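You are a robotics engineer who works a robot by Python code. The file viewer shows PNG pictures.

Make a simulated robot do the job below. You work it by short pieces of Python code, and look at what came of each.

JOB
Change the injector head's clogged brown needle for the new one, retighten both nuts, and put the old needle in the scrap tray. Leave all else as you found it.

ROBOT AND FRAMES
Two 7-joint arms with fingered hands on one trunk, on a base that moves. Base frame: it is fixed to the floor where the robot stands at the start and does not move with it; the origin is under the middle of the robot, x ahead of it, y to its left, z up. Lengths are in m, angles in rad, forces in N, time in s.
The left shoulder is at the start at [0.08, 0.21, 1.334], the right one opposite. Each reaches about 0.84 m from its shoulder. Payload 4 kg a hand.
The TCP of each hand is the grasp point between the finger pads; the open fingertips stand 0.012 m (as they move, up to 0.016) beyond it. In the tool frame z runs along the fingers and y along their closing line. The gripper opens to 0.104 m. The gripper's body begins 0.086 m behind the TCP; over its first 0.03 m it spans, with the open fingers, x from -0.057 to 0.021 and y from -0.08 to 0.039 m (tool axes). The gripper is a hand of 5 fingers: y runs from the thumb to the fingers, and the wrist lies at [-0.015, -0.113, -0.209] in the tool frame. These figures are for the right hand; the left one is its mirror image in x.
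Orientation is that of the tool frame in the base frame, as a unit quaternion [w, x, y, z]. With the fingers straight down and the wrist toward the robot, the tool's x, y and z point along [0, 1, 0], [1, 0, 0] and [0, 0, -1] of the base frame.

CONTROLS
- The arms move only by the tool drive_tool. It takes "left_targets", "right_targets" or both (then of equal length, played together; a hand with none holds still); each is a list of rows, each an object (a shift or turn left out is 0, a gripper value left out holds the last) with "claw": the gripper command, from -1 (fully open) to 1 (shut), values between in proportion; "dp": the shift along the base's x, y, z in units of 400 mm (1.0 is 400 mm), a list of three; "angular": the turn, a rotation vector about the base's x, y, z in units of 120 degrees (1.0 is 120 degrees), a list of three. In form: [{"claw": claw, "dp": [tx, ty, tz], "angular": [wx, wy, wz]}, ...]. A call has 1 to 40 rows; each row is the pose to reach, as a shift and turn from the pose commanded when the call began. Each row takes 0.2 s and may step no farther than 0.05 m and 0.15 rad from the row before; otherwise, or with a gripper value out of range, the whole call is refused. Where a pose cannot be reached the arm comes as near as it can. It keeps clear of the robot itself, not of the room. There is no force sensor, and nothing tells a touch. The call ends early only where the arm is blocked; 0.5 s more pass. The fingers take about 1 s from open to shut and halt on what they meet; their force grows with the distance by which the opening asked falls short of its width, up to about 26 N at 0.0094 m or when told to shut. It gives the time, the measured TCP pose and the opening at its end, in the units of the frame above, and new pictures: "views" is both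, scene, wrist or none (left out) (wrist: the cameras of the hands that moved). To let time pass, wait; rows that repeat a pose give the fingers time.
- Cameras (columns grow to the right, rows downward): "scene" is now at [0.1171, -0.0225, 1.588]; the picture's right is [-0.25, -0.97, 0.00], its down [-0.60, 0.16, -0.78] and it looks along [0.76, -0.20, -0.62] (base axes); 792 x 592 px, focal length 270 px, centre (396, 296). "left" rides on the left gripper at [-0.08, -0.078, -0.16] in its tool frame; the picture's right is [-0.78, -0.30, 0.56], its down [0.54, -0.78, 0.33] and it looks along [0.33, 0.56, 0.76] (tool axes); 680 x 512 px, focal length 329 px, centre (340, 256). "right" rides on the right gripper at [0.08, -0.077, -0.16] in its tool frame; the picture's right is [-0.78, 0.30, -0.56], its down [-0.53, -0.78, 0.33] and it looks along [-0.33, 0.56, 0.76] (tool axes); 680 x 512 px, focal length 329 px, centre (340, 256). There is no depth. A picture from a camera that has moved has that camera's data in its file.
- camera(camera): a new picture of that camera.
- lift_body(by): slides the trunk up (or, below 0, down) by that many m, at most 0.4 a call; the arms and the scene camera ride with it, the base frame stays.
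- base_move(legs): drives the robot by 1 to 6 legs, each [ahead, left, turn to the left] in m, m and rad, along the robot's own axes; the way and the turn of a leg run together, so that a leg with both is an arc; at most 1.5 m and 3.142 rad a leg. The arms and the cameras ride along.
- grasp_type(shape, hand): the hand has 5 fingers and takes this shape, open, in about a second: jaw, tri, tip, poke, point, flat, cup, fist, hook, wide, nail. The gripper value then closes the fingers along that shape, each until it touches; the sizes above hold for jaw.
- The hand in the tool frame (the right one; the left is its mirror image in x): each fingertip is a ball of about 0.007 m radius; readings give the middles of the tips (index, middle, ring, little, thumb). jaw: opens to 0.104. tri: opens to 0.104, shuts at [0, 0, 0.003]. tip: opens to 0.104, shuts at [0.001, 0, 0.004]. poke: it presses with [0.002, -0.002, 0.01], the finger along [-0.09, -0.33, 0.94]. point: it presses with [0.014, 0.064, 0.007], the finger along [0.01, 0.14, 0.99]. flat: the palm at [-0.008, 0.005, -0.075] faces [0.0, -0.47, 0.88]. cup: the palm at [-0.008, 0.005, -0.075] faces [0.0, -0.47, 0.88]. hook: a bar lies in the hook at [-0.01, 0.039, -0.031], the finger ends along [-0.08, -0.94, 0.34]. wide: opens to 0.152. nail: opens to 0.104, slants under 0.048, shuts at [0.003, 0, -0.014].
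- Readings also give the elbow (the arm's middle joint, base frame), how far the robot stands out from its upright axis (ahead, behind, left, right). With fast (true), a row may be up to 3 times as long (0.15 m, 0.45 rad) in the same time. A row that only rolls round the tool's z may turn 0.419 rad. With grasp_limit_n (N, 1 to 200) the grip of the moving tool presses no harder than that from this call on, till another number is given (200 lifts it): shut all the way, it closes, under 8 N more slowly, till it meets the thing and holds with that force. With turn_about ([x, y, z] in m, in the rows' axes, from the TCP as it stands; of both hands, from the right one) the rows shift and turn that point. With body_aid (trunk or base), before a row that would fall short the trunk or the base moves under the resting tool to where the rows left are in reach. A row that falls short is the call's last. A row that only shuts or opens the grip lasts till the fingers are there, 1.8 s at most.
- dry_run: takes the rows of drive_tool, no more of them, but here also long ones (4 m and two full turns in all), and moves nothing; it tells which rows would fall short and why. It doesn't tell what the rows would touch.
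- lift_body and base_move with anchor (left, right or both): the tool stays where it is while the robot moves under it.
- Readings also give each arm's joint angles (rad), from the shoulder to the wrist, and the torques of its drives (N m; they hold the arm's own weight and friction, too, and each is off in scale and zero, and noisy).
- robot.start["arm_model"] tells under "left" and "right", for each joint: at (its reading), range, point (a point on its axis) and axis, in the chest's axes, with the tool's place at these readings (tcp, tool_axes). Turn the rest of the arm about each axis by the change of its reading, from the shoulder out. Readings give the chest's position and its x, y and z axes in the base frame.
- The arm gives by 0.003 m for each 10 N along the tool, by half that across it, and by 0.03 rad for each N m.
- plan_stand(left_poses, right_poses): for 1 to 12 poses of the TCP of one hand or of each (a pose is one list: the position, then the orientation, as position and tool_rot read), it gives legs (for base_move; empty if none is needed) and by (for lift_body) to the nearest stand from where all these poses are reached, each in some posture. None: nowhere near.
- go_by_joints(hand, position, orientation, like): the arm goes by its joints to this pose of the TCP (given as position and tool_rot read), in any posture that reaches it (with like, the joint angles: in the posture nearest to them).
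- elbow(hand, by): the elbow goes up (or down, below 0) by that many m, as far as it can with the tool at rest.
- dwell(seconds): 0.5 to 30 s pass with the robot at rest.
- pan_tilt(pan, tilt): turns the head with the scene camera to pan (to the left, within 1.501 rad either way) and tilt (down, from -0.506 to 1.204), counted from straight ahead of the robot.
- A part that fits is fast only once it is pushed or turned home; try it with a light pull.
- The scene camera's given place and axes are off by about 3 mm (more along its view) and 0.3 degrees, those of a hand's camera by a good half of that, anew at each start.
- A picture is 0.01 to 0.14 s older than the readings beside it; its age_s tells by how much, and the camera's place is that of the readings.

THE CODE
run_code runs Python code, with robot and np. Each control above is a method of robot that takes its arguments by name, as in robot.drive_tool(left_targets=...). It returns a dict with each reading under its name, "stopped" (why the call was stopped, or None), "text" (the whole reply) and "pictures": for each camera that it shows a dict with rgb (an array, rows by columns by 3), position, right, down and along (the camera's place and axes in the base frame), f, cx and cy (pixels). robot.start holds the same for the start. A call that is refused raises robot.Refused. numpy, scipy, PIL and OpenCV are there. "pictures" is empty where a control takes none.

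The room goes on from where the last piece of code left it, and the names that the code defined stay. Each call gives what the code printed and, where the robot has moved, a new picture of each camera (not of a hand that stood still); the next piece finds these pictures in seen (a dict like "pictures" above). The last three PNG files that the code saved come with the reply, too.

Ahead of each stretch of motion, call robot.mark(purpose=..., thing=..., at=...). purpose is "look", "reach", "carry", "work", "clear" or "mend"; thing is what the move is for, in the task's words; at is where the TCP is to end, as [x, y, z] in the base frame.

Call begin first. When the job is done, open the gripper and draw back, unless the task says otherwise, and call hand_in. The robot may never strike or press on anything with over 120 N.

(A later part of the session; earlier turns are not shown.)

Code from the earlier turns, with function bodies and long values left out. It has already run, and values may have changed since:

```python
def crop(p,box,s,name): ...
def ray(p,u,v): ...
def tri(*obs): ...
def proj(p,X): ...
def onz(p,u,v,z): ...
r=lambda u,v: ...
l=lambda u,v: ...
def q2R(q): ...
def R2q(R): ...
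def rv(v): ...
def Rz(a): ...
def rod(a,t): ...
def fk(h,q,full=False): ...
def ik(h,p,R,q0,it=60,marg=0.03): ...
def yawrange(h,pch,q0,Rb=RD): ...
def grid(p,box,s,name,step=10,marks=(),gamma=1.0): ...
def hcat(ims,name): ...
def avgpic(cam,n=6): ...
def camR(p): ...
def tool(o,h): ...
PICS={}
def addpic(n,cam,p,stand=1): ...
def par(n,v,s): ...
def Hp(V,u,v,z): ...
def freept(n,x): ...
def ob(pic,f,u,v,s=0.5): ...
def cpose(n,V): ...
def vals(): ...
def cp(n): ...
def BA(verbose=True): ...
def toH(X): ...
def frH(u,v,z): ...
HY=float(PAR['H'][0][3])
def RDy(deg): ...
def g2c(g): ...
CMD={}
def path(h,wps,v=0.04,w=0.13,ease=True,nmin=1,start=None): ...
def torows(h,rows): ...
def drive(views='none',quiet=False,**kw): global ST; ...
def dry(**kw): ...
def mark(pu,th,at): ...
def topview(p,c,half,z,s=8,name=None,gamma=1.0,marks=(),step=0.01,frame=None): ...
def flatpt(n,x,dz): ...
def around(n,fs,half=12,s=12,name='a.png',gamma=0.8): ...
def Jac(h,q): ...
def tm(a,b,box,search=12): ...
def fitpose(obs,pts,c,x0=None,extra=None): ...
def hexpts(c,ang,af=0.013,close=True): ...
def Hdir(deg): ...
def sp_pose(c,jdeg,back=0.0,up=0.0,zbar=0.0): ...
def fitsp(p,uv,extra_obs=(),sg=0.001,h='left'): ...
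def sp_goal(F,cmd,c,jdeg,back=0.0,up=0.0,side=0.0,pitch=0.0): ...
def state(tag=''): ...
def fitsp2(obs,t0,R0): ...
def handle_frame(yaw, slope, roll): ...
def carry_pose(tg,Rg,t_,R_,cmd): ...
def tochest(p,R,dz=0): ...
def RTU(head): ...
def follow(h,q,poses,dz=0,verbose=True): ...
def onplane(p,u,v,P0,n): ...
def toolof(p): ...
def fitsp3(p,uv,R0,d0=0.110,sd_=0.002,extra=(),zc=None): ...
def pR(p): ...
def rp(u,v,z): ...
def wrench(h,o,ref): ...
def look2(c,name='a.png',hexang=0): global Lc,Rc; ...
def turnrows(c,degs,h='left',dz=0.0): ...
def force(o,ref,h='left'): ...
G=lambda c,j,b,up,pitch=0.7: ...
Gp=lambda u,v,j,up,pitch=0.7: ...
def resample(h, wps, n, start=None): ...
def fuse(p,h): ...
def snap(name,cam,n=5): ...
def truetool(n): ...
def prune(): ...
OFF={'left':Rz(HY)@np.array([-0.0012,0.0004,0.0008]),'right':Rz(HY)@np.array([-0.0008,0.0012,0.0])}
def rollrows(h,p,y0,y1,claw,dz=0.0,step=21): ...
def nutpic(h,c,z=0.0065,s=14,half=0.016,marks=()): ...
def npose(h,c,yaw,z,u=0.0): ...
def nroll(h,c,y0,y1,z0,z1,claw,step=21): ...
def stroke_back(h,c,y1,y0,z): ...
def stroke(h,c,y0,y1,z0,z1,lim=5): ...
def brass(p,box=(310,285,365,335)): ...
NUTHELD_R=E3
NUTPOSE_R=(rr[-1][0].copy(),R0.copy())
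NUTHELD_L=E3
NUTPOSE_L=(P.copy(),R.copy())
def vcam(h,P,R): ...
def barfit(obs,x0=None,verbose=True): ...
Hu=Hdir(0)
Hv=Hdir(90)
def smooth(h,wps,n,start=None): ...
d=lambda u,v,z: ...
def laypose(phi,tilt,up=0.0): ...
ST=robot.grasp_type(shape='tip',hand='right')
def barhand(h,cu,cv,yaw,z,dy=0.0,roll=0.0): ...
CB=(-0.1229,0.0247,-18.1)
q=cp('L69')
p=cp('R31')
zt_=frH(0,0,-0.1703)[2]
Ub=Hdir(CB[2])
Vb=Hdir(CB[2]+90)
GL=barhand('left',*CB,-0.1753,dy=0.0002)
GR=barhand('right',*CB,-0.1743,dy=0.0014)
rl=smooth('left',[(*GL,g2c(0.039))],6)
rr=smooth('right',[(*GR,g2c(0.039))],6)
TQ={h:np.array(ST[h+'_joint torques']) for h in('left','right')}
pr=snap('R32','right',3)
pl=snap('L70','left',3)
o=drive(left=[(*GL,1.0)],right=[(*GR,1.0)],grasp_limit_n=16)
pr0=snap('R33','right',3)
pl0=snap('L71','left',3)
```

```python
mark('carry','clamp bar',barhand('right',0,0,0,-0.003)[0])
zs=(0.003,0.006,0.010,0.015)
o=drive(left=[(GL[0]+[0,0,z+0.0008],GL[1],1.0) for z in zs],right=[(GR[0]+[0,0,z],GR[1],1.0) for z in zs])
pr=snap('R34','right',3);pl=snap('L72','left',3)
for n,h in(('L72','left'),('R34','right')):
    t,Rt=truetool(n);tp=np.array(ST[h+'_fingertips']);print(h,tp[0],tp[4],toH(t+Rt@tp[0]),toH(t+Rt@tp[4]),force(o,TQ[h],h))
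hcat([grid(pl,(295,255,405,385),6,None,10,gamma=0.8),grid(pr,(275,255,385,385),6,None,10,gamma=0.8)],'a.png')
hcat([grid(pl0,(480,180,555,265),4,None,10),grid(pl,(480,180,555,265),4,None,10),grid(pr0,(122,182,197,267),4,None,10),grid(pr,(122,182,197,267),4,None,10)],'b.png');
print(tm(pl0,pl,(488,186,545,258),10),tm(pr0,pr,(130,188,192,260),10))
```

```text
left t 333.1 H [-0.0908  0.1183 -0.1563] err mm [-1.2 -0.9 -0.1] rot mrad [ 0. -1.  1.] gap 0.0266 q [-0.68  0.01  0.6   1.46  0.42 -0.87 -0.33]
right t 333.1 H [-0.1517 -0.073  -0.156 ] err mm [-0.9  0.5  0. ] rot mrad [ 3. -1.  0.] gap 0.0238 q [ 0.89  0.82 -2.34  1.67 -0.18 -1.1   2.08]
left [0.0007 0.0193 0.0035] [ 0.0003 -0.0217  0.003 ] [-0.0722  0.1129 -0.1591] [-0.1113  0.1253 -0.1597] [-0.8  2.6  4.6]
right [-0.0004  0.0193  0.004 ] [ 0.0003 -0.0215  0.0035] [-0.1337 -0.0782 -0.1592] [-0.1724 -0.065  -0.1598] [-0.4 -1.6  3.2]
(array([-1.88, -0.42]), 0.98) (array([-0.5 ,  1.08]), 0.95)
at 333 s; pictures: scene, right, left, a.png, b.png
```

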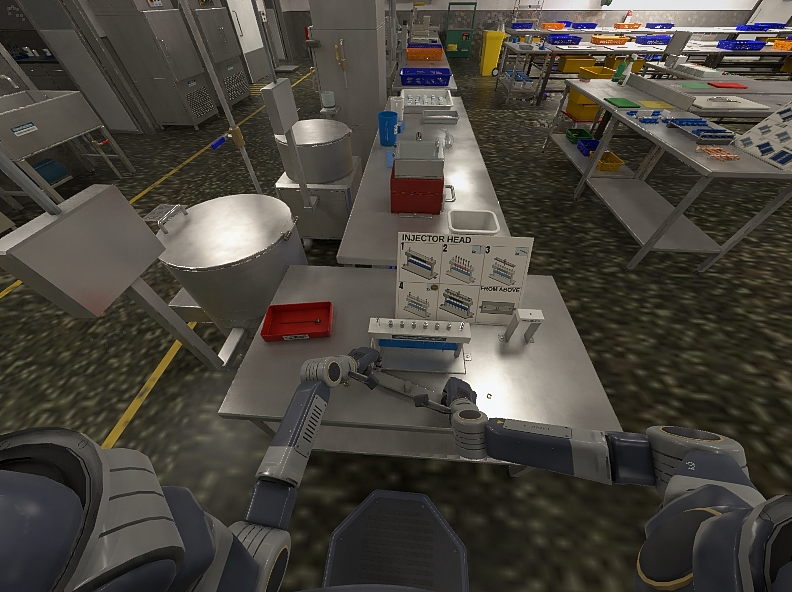

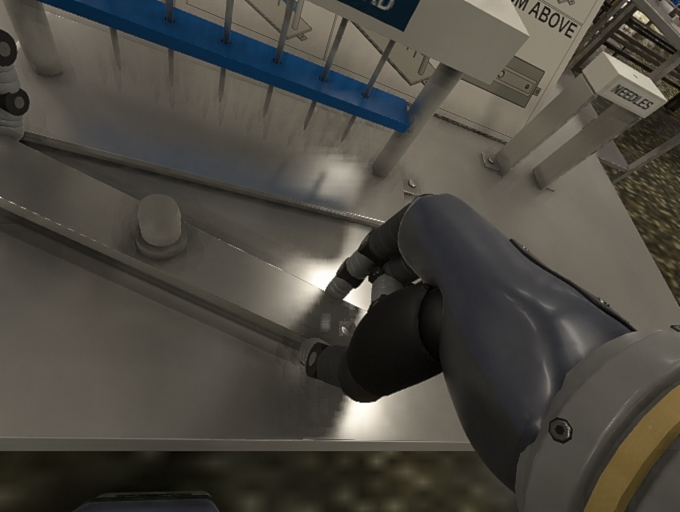

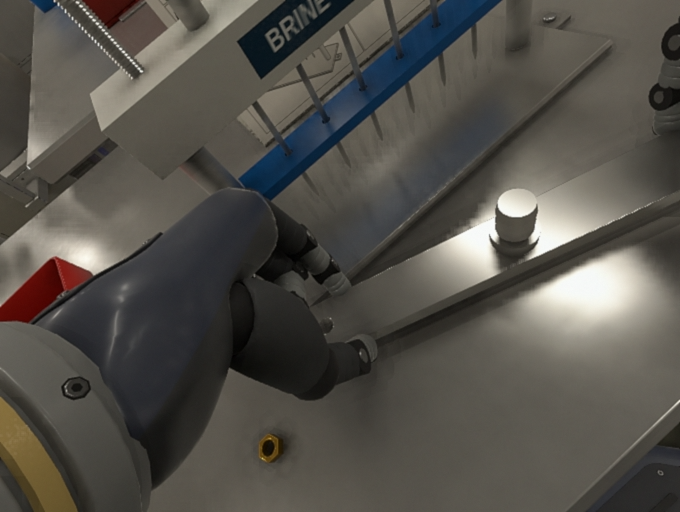

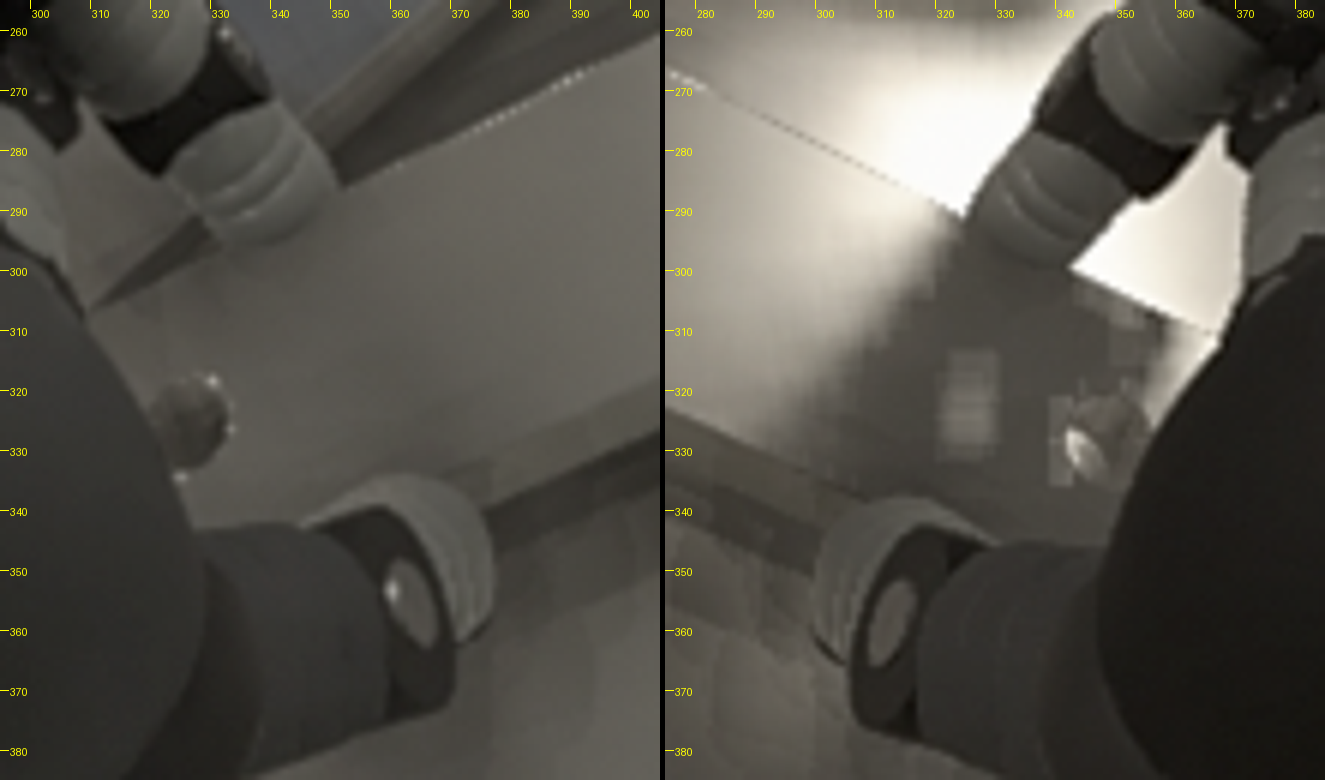

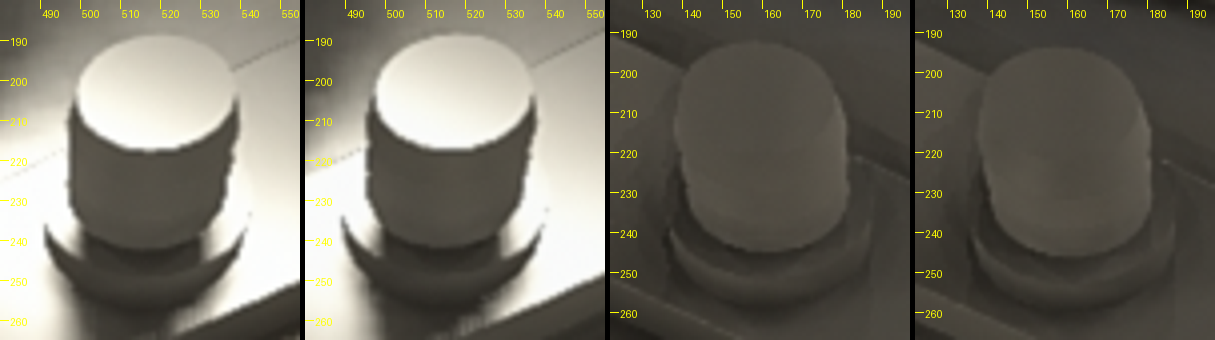

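```python
B0=(frH(CB[0],CB[1],-0.1575),Rz(HY+np.radians(CB[2])))
ATT={}
for h,sg in(('left',1),('right',-1)):
    P,R,c=CMD[h];P=P-sg*0.0004*Vb+OFF[h]
    ATT[h]=(B0[1].T@(P-B0[0]),B0[1].T@R)
def barrows(rows):
    out={h:[(p_+R_@ATT[h][0]-OFF[h],R_@ATT[h][1],1.0) for p_,R_,_ in rows] for h in ATT}
    return out
BP=lambda u,v,z,yaw=0:(frH(u,v,z),Rz(HY+np.radians(yaw)),1.0)
rows=smooth('left',[BP(-0.121,0.02,-0.125,-14),BP(-0.113,0.008,-0.06,-5),BP(-0.10,0.001,0.0,-0.5),BP(-0.06,0,0.032),BP(-0.015,0,0.032),BP(0,0,0.025)],22,start=(*B0,1.0))
rw=barrows(rows);dry(**rw)
o=drive(**rw);BNOW=rows[-1]
pr=snap('R35','right',5);pl=snap('L73','left',5)
for n,h in(('L73','left'),('R35','right')):
    t,Rt=truetool(n);tp=np.array(ST[h+'_fingertips']);print(h,tp[0],tp[4],toH(t+Rt@tp[0]),toH(t+Rt@tp[4]))
hcat([grid(pl,(295,255,405,385),6,None,10,gamma=0.8),grid(pr,(275,255,385,385),6,None,10,gamma=0.8)],'a.png')
print(tm(PICS['L72'][1],pl,(488,186,545,258),10),tm(PICS['R34'][1],pr,(130,188,192,260),10))
```

```text
every row is in reach
left fingertips at the last pose, as now bent (base frame): [[0.935, 0.116, 1.005], [0.907, 0.13, 1.064], [0.9, 0.147, 1.067], [0.894, 0.158, 1.068], [0.896, 0.104, 1.005]]
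right fingertips at the last pose, as now bent (base frame): [[0.995, -0.073, 1.005], [0.98, -0.102, 1.064], [0.982, -0.119, 1.067], [0.986, -0.132, 1.069], [0.956, -0.086, 1.005]]
left t 338.5 H [0.0008 0.1005 0.0266] err mm [-1.1  1.1  0.3] rot mrad [ 1.  2. -5.] gap 0.0267 q [-0.64  0.45  0.57  1.65 -0.09 -1.34  0.11]
right t 338.5 H [ 0.003  -0.1009  0.0263] err mm [-0.6  1.2 -0.2] rot mrad [ 1. -6. -5.] gap 0.0238 q [ 0.71  1.57 -2.05  1.66  0.77 -0.65  1.54]
left [0.0007 0.0193 0.0035] [ 0.0003 -0.0217  0.003 ] [0.0197 0.0998 0.0242] [-0.0213  0.0996  0.0237]
right [-0.0004  0.0193  0.004 ] [ 0.0003 -0.0215  0.0035] [ 0.022  -0.1001  0.0233] [-0.0188 -0.0994  0.0225]
(array([-1.89, -1.1 ]), 0.87) (array([-0.39,  2.19]), 0.52)
at 338 s; pictures: scene, right, left, a.png
```

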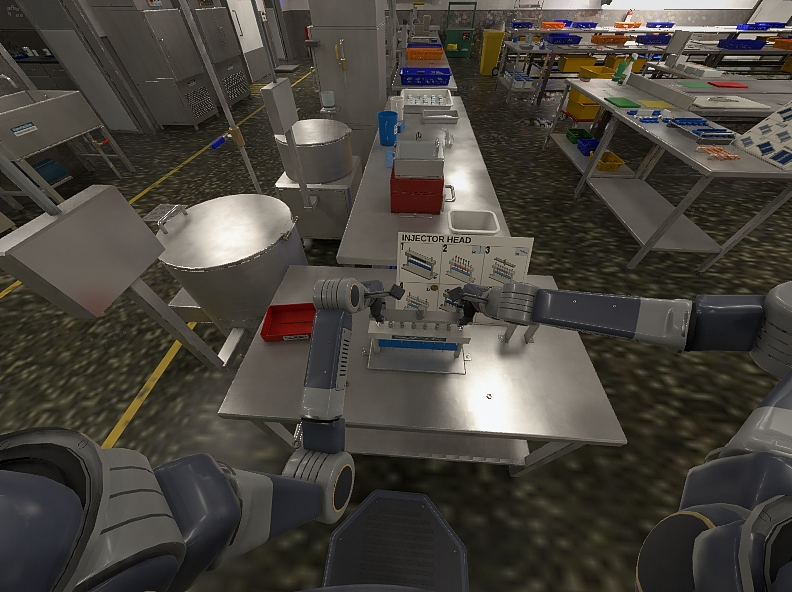

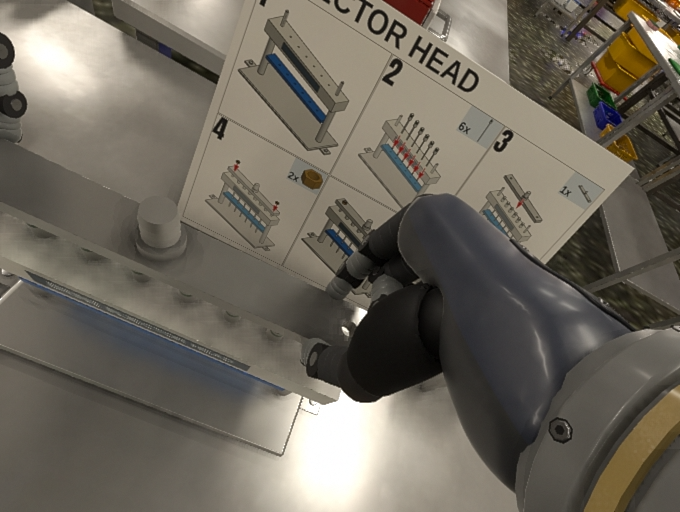

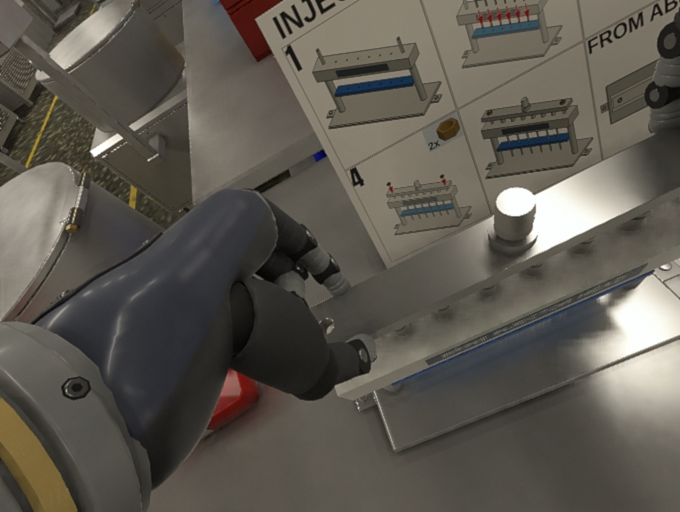

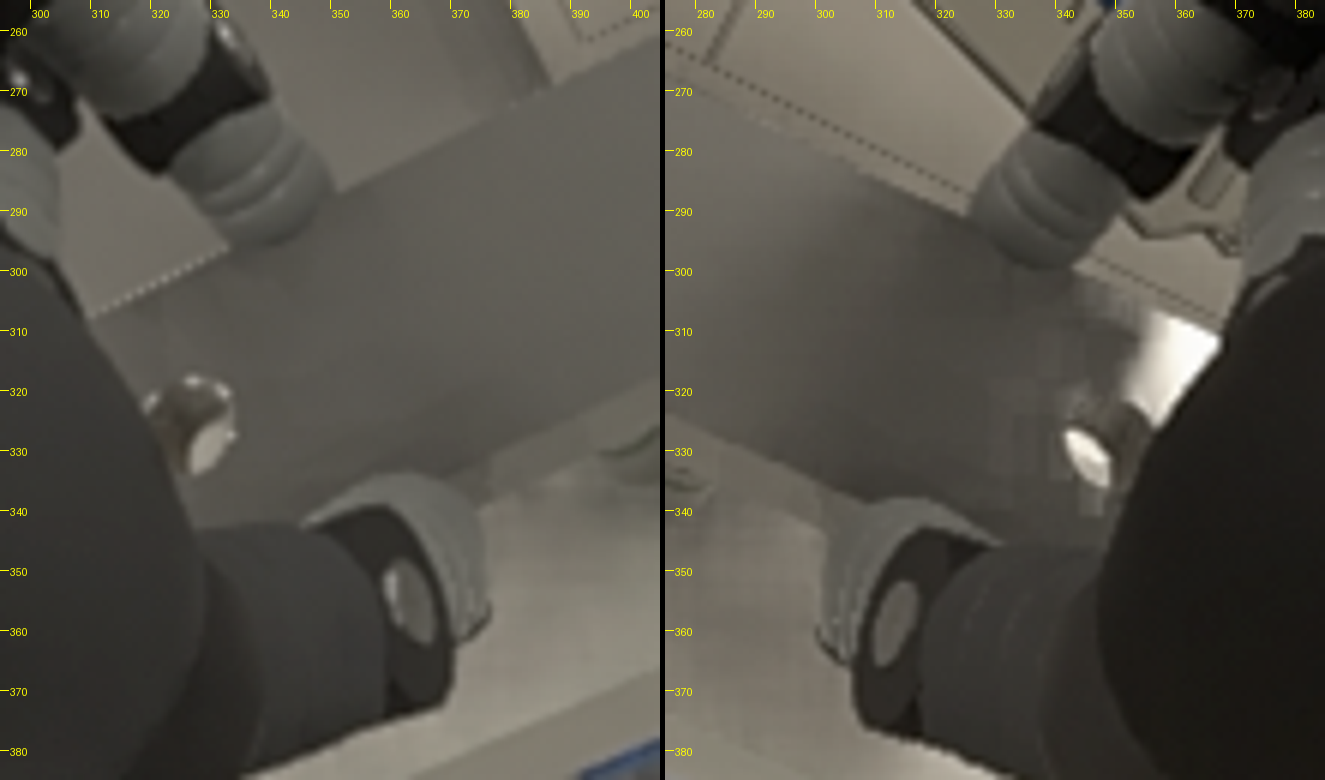

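```python
q=cp('L73');p=cp('R35')
around('L73',['plTFL','manTFL','manBFL','tabL','tabR'],half=11,s=12,name='a.png')
around('R35',['plTFR','manTFR','manBFR','tabR'],half=11,s=12,name='b.png')
def circ3(c_,ctr,r,n=24): return np.array([proj(c_,frH(ctr[0]+r*np.cos(a),ctr[1]+r*np.sin(a),ctr[2])) for a in np.linspace(0,2*np.pi,n+1)])
zb_=0.025
hcat([grid(pl,(312,310,342,340),11,None,5,gamma=0.7,marks=[circ3(q,(0,0.1148,zb_),0.0048)]),grid(pr,(334,314,364,344),11,None,5,gamma=0.7,marks=[circ3(p,(0,-0.1148,zb_),0.0048)]),
      grid(pl,(483,180,548,260),4.1,None,10,gamma=0.9,marks=[circ3(q,(0,0,zb_+0.0298),0.0078)]),grid(pr,(126,186,191,266),4.1,None,10,gamma=0.7,marks=[circ3(p,(0,0,zb_+0.0298),0.0078)])],'c.png');
```

```text
plTFL [395. 450.]
manTFL [338.4 397.1]
manBFL [352.1 401.4]
tabL [363.2 397.3]
tabR [665.7 266.7]
plTFR [281.9 454.2]
manTFR [337.8 401.5]
manBFR [324.4 405.6]
tabR [313.7 400.7]
at 338 s; pictures: a.png, b.png, c.png
```

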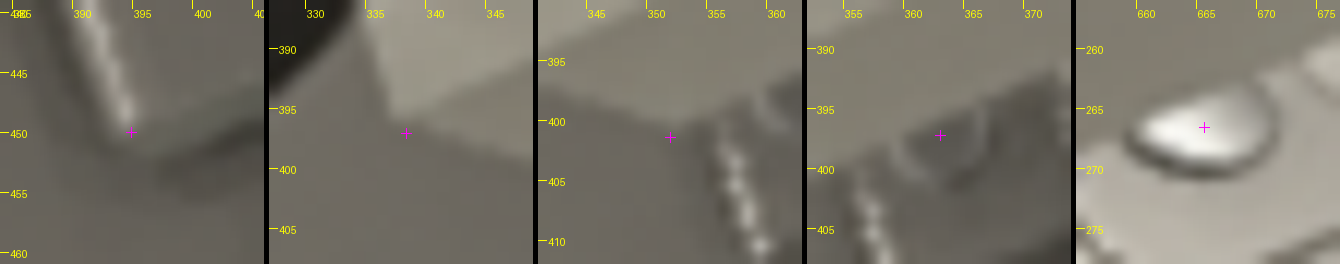

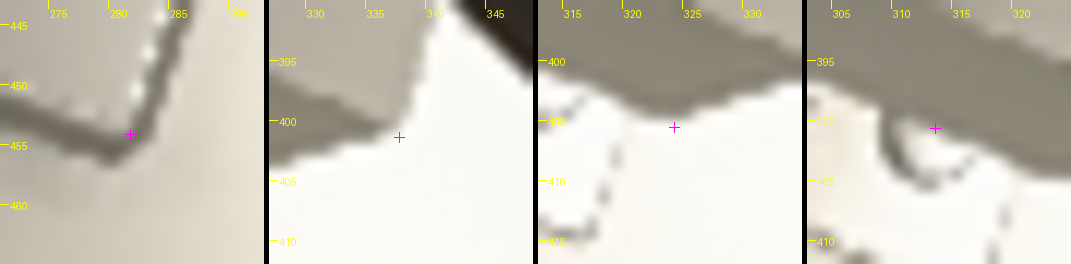

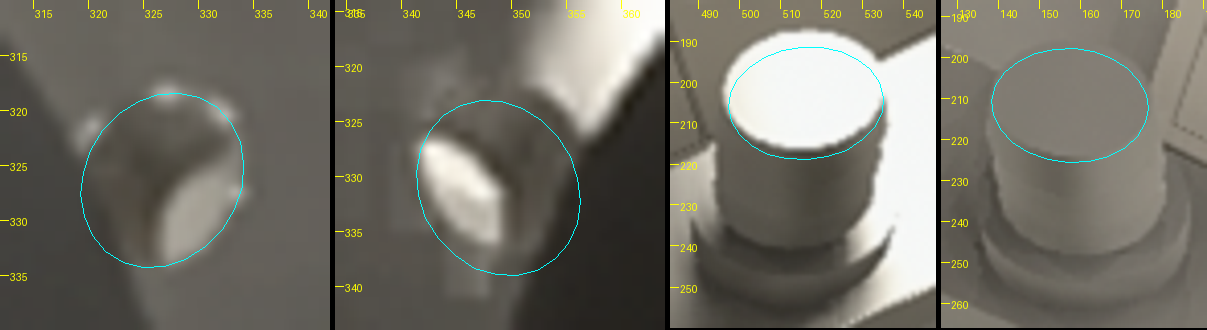

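```python
hl=toH(onz(q,326.5+0.6,326.2+0.7,frH(0,0,zb_)[2]));hr=toH(onz(p,348.6+0.5,329.3+0.6,frH(0,0,zb_)[2]));print(hl,hr)
du=-(hl[0]+hr[0])/2;dv=-(hl[1]+hr[1])/2;dy=np.degrees((hl[0]-hr[0])/0.2296);print(du,dv,dy)
TQ2={h:np.array(ST[h+'_joint torques']) for h in('left','right')}
rows=[BP(du,dv,z,dy) for z in (0.0225,0.020,0.018,0.016,0.014,0.012)]
o=drive(**barrows(rows));BNOW=rows[-1]
pr=snap('R36','right',4);pl=snap('L74','left',4)
for n,h in(('L74','left'),('R36','right')):
    t,Rt=truetool(n);tp=np.array(ST[h+'_fingertips']);print(h,tp[0],tp[4],toH(t+Rt@tp[0]),toH(t+Rt@tp[4]),force(o,TQ2[h],h))
hcat([grid(pl,(300,285,380,365),8,None,10,gamma=0.7),grid(pr,(295,285,375,365),8,None,10,gamma=0.7)],'a.png');
```

```text
[-0.0005  0.1147  0.025 ] [ 0.0007 -0.1147  0.025 ]
-0.00011422299754455819 1.9372137315377957e-05 -0.28746509624597033
left t 340.1 H [0.0009 0.0997 0.013 ] err mm [-1.4  0.3 -0.3] rot mrad [-1.  3.  3.] gap 0.0267 q [-0.64  0.44  0.57  1.62 -0.08 -1.3   0.11]
right t 340.1 H [ 0.0018 -0.1017  0.0122] err mm [-1.2  0.4 -1.3] rot mrad [ 0. -4.  0.] gap 0.0243 q [ 0.72  1.52 -2.05  1.64  0.72 -0.64  1.54]
left [0.0007 0.0193 0.0035] [ 0.0003 -0.0217  0.003 ] [0.0201 0.0995 0.0102] [-0.0209  0.0992  0.0098] [ 1.7 -0.7  0.3]
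right [-0.0004  0.0193  0.004 ] [ 0.0007 -0.0214  0.0027] [ 0.0204 -0.101   0.0096] [-0.0203 -0.1001  0.0098] [ 0.1  1.5 -0.9]
at 340 s; pictures: scene, right, left, a.png
```

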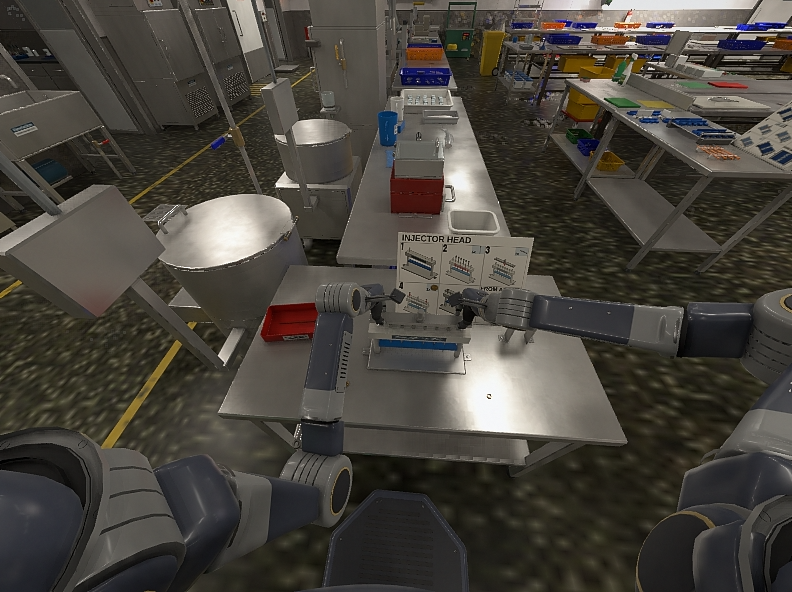

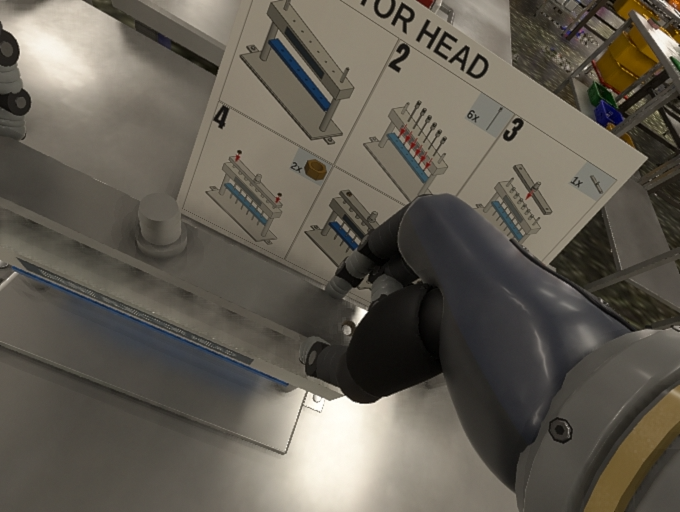

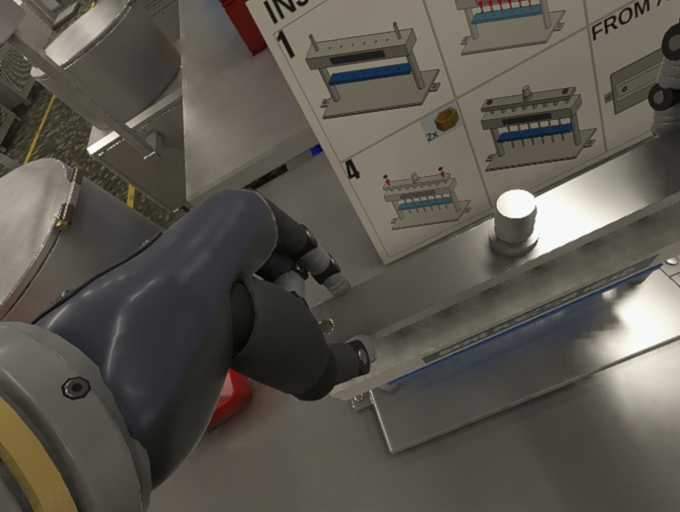

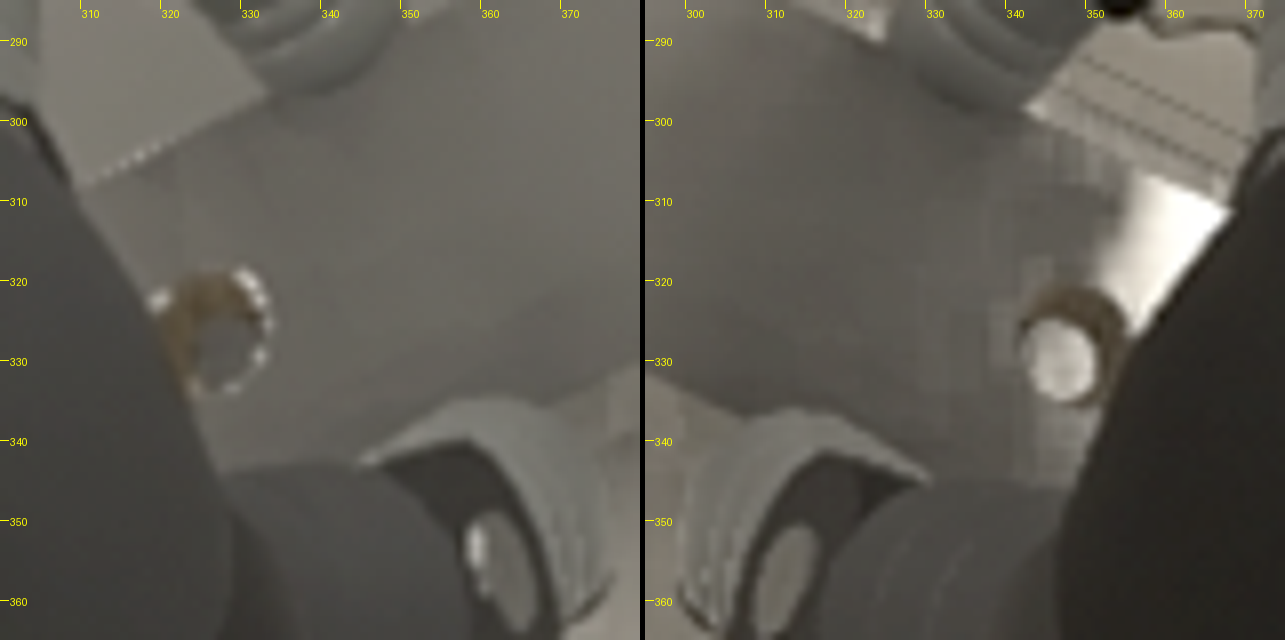

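```python
rows=[BP(du,dv+0.0002,z,dy) for z in (0.009,0.005,0.002,0.0,-0.002)]
o=drive(**barrows(rows));BNOW=rows[-1]
pr=snap('R37','right',4);pl=snap('L75','left',4)
for n,h in(('L75','left'),('R37','right')):
    t,Rt=truetool(n);tp=np.array(ST[h+'_fingertips']);print(h,tp[0],tp[4],toH(t+Rt@tp[0]),toH(t+Rt@tp[4]),force(o,TQ2[h],h))
hcat([grid(pl,(300,285,380,365),8,None,10,gamma=0.7),grid(pr,(295,285,375,365),8,None,10,gamma=0.7)],'a.png');
```

```text
left t 341.5 H [-0.0007  0.1004  0.0023] err mm [-3.   0.8  3. ] rot mrad [-3. -1.  3.] gap 0.0267 q [-0.65  0.41  0.57  1.6  -0.07 -1.25  0.12]
right t 341.5 H [ 0.0013 -0.1006  0.0005] err mm [-1.7  1.3  1. ] rot mrad [ 2. -3.  1.] gap 0.0248 q [ 0.71  1.48 -2.06  1.62  0.68 -0.64  1.55]
left [0.0007 0.0193 0.0035] [-0.0001 -0.0211  0.0027] [ 0.0196  0.1003 -0.0003] [-0.0208  0.0998 -0.0006] [-0.9 -2.  -2.9]
right [-0.0004  0.0193  0.004 ] [ 0.0007 -0.0214  0.0027] [ 0.0203 -0.0996 -0.0024] [-0.0204 -0.0987 -0.0022] [ 0.3  2.5 -4.8]
at 341 s; pictures: scene, right, left, a.png
```

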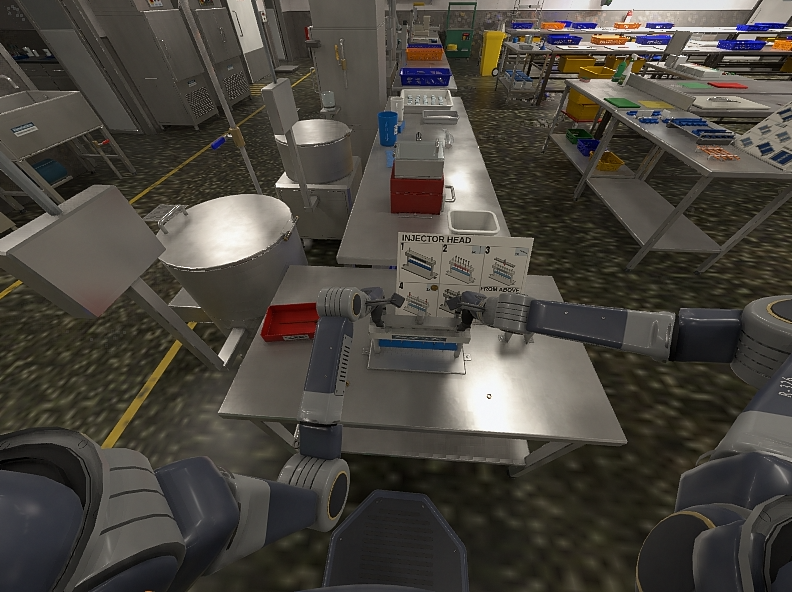

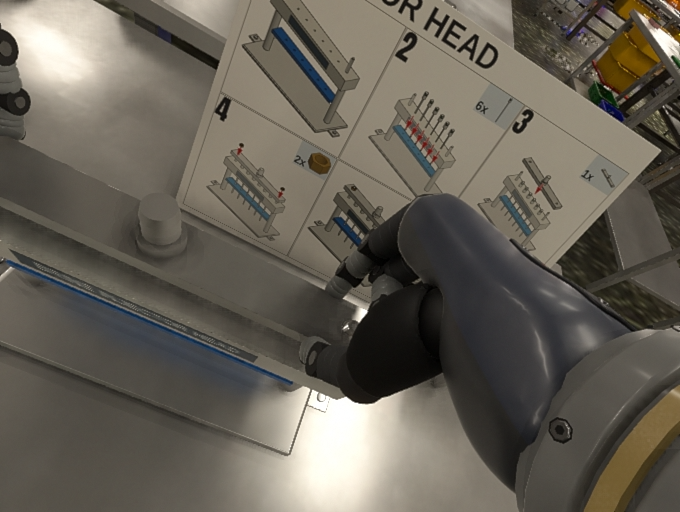

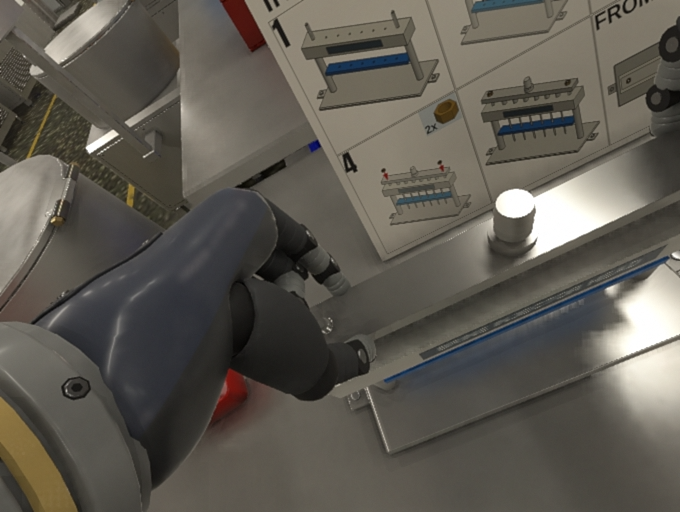

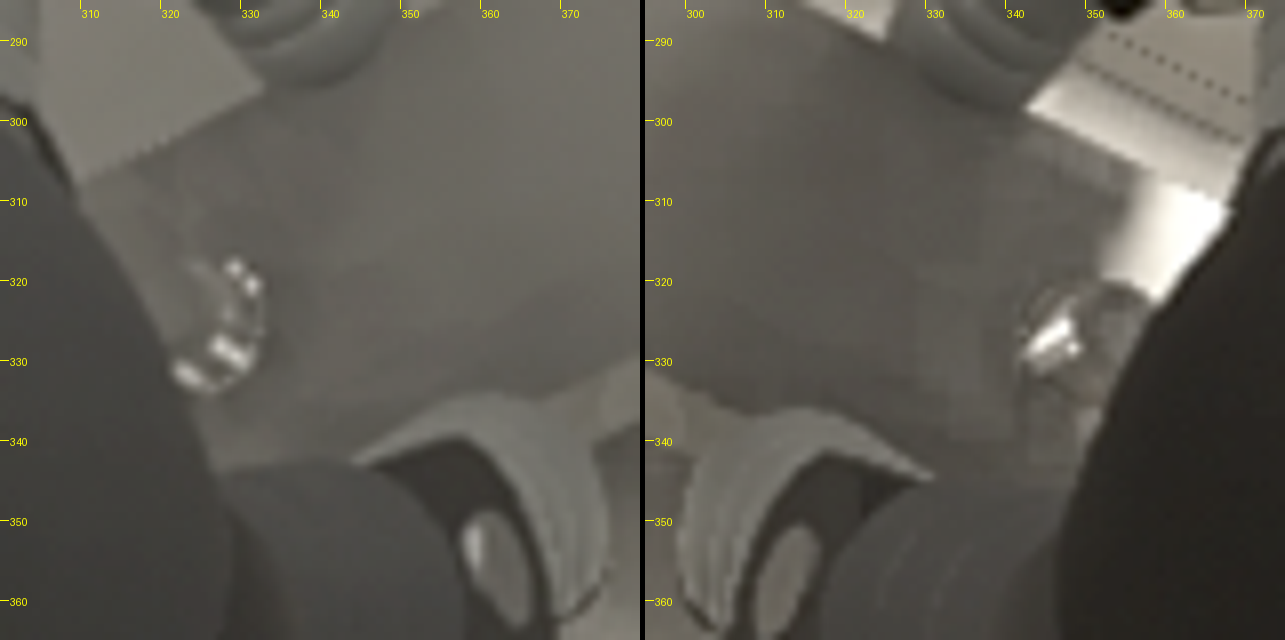

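```python
mark('clear','clamp bar',CMD['right'][0]+[0,0,0.04])
rw={}
for h,sg in(('left',1),('right',-1)):
    P,R,c=CMD[h];rw[h]=[(P+[0,0,0.001],R,g2c(0.034)),(P+[0,0,0.002],R,g2c(0.046)),(P+[0,0,0.012],R,g2c(0.06)),(P+[0,0,0.028]+sg*0.003*Hv,R,g2c(0.08)),(P+[0,0,0.038]+sg*0.008*Hv,R,g2c(0.1))]
o=drive(**rw)
pr=snap('R38','right',4);pl=snap('L76','left',4);q=cp('L76');p=cp('R38')
hcat([grid(pl,(310,305,390,385),8,None,10,gamma=0.7,marks=[circ3(q,(0,0.1148,0.0072),0.003),circ3(q,(0,0.1148,0.0),0.0048)]),grid(pr,(285,305,365,385),8,None,10,gamma=0.7,marks=[circ3(p,(0,-0.1148,0.0072),0.003),circ3(p,(0,-0.1148,0.0),0.0048)])],'a.png')
X,e=tri((q,*proj(q,frH(0,0,0.03))),(p,*proj(p,frH(0,0,0.03))))
hcat([grid(pl,(475,200,555,290),6,None,10,gamma=0.9,marks=[circ3(q,(0,0,0.0305),0.0078)]),grid(pr,(120,205,200,295),6,None,10,gamma=0.7,marks=[circ3(p,(0,0,0.0305),0.0078)])],'b.png');
```

```text
left t 342.9 H [0.0004 0.1079 0.0391] err mm [-1.9  0.4  1.8] rot mrad [-2.  2. -3.] gap 0.0899 q [-0.61  0.48  0.56  1.67 -0.08 -1.38  0.08]
right t 342.9 H [ 0.0027 -0.1088  0.0372] err mm [-0.3  1.  -0.3] rot mrad [ 0. -4.  0.] gap 0.0893 q [ 0.74  1.6  -2.04  1.68  0.82 -0.64  1.5 ]
at 343 s; pictures: scene, right, left, a.png, b.png
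```

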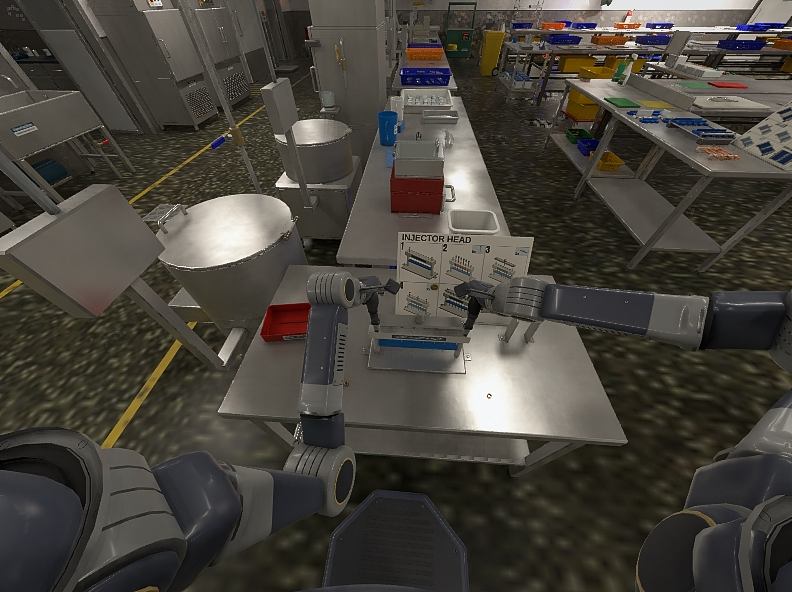

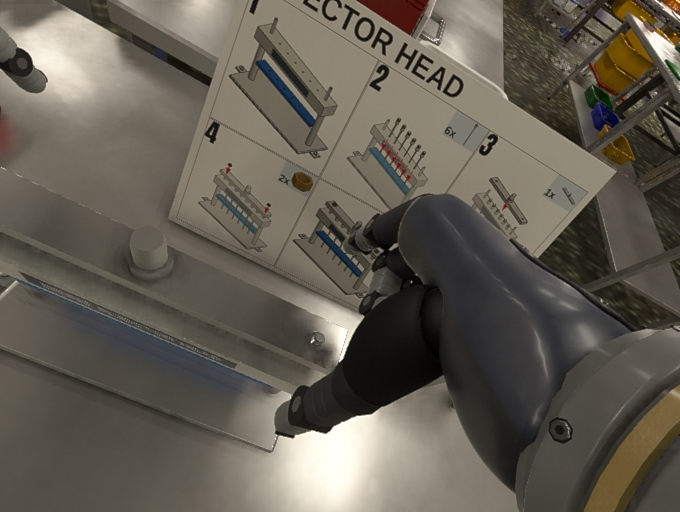

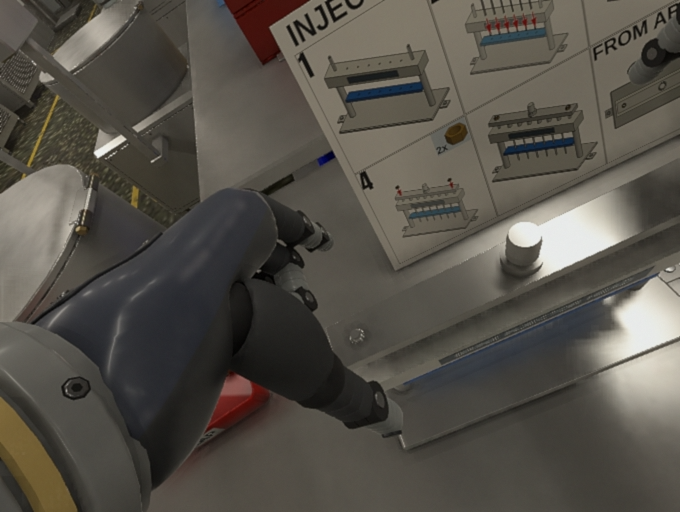

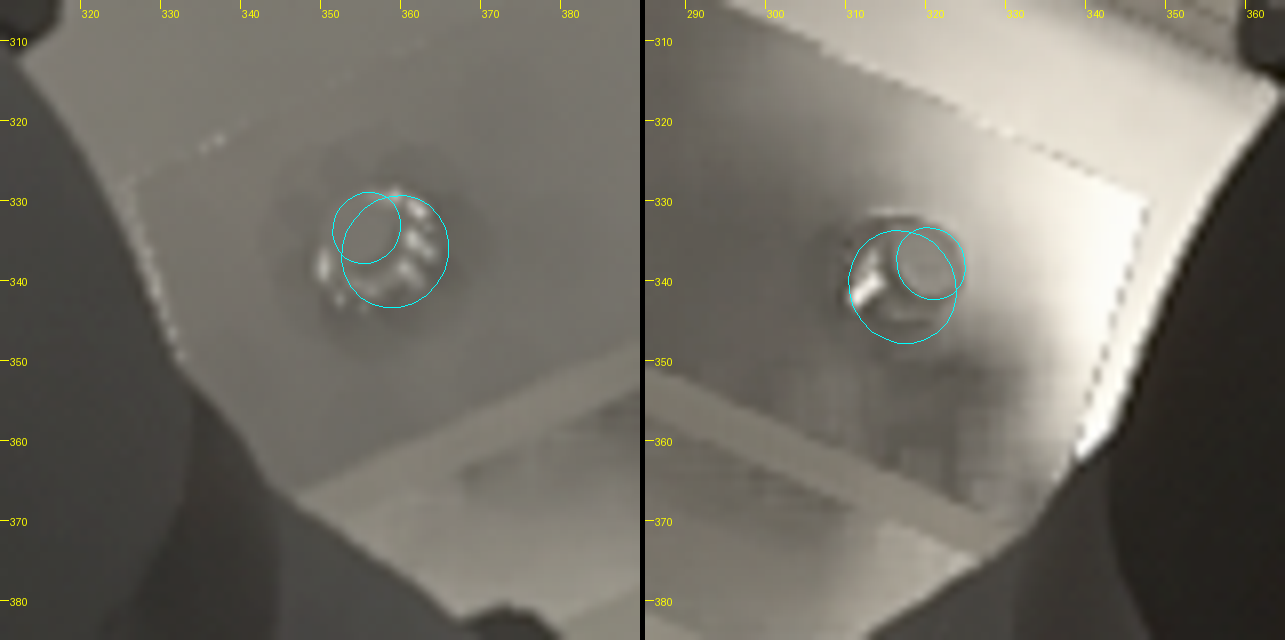

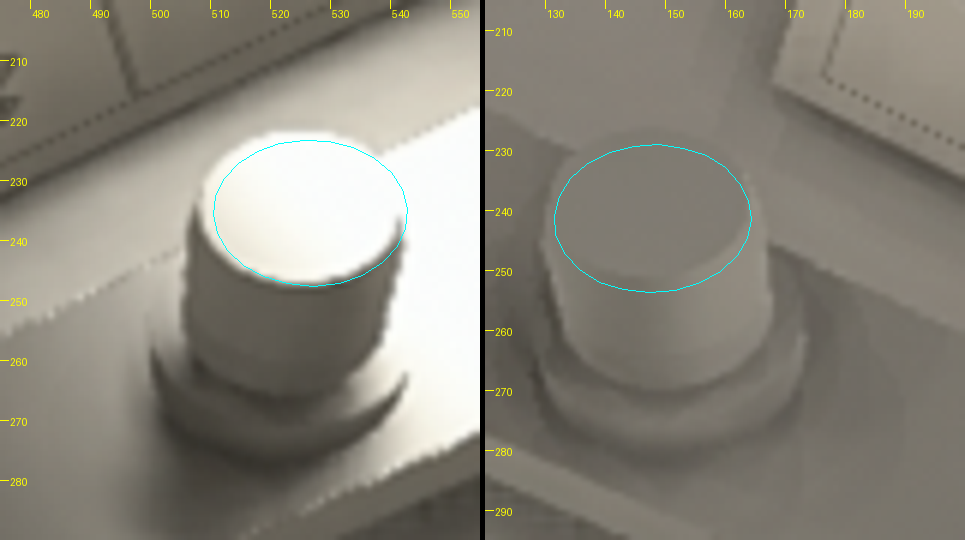

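```python
mark('reach','right nut',NUTPOSE_R[0])
for h in('right','left'):
    ST=robot.grasp_type(shape='nail',hand=h);CMD[h][2]=-1.0
rl=smooth('left',[(frH(-0.05,0.165,0.03),rv(np.radians(-7)*Hu)@RDy(3),g2c(0.06)),(frH(-0.105,0.205,-0.06),RDy(8),g2c(0.035)),(NUTPOSE_L[0]+[0,0,0.037],NUTPOSE_L[1],g2c(0.026))],12)
rr=smooth('right',[(frH(-0.055,-0.17,0.03),rv(np.radians(7)*Hu)@RDy(0),g2c(0.06)),(frH(-0.113,-0.212,-0.06),RDy(0),g2c(0.035)),(NUTPOSE_R[0]+[0,0,0.02],NUTPOSE_R[1],g2c(0.024))],12)
dry(left=rl,right=rr)
o=drive(left=rl,right=rr)
pr=snap('R39','right',5);pl=snap('L77','left',5);p=cp('R39');q=cp('L77')
print(o['right_fingertips'][0],o['right_fingertips'][4])
a=topview(p,(-0.121,-0.209),(0.02,0.02),-0.1803+0.0065,s=16,step=0.005,gamma=0.8);b=topview(q,(-0.111,0.205),(0.02,0.02),-0.1803+0.0065,s=16,step=0.005,gamma=0.8)
hcat([b,a],'a.png')
print(type(NUTHELD_R),type(NUTHELD_L))
for n in ('R39','L77'): print(toH(truetool(n)[0]))
```

```text
every row is in reach
left fingertips at the last pose, as now bent (base frame): [[0.829, 0.203, 0.826], [0.773, 0.186, 0.877], [0.763, 0.2, 0.885], [0.757, 0.211, 0.892], [0.725, 0.155, 0.829]]
right fingertips at the last pose, as now bent (base frame): [[0.949, -0.206, 0.811], [0.892, -0.233, 0.861], [0.894, -0.249, 0.868], [0.897, -0.26, 0.875], [0.837, -0.24, 0.811]]
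left t 349.3 H [-0.1116  0.2072 -0.1514] err mm [-3.1  1.   1.1] rot mrad [-3.  3. -4.] gap 0.0268 q [-0.74 -0.14  0.53  1.63 -0.2  -0.91  0.46]
right t 349.3 H [-0.1202 -0.2127 -0.1687] err mm [-2.1  1.6  0.2] rot mrad [ 2.  1. -3.] gap 0.0246 q [ 1.09  1.09 -2.39  1.57  0.   -0.66  1.62]
[0.0019, 0.0195, -0.0131] [0.0017, -0.0201, -0.0143]
<class 'dict'> <class 'dict'>
[-0.1202 -0.2125 -0.1686]
[-0.1111  0.2077 -0.1507]
at 349 s; pictures: scene, right, left, a.png
```

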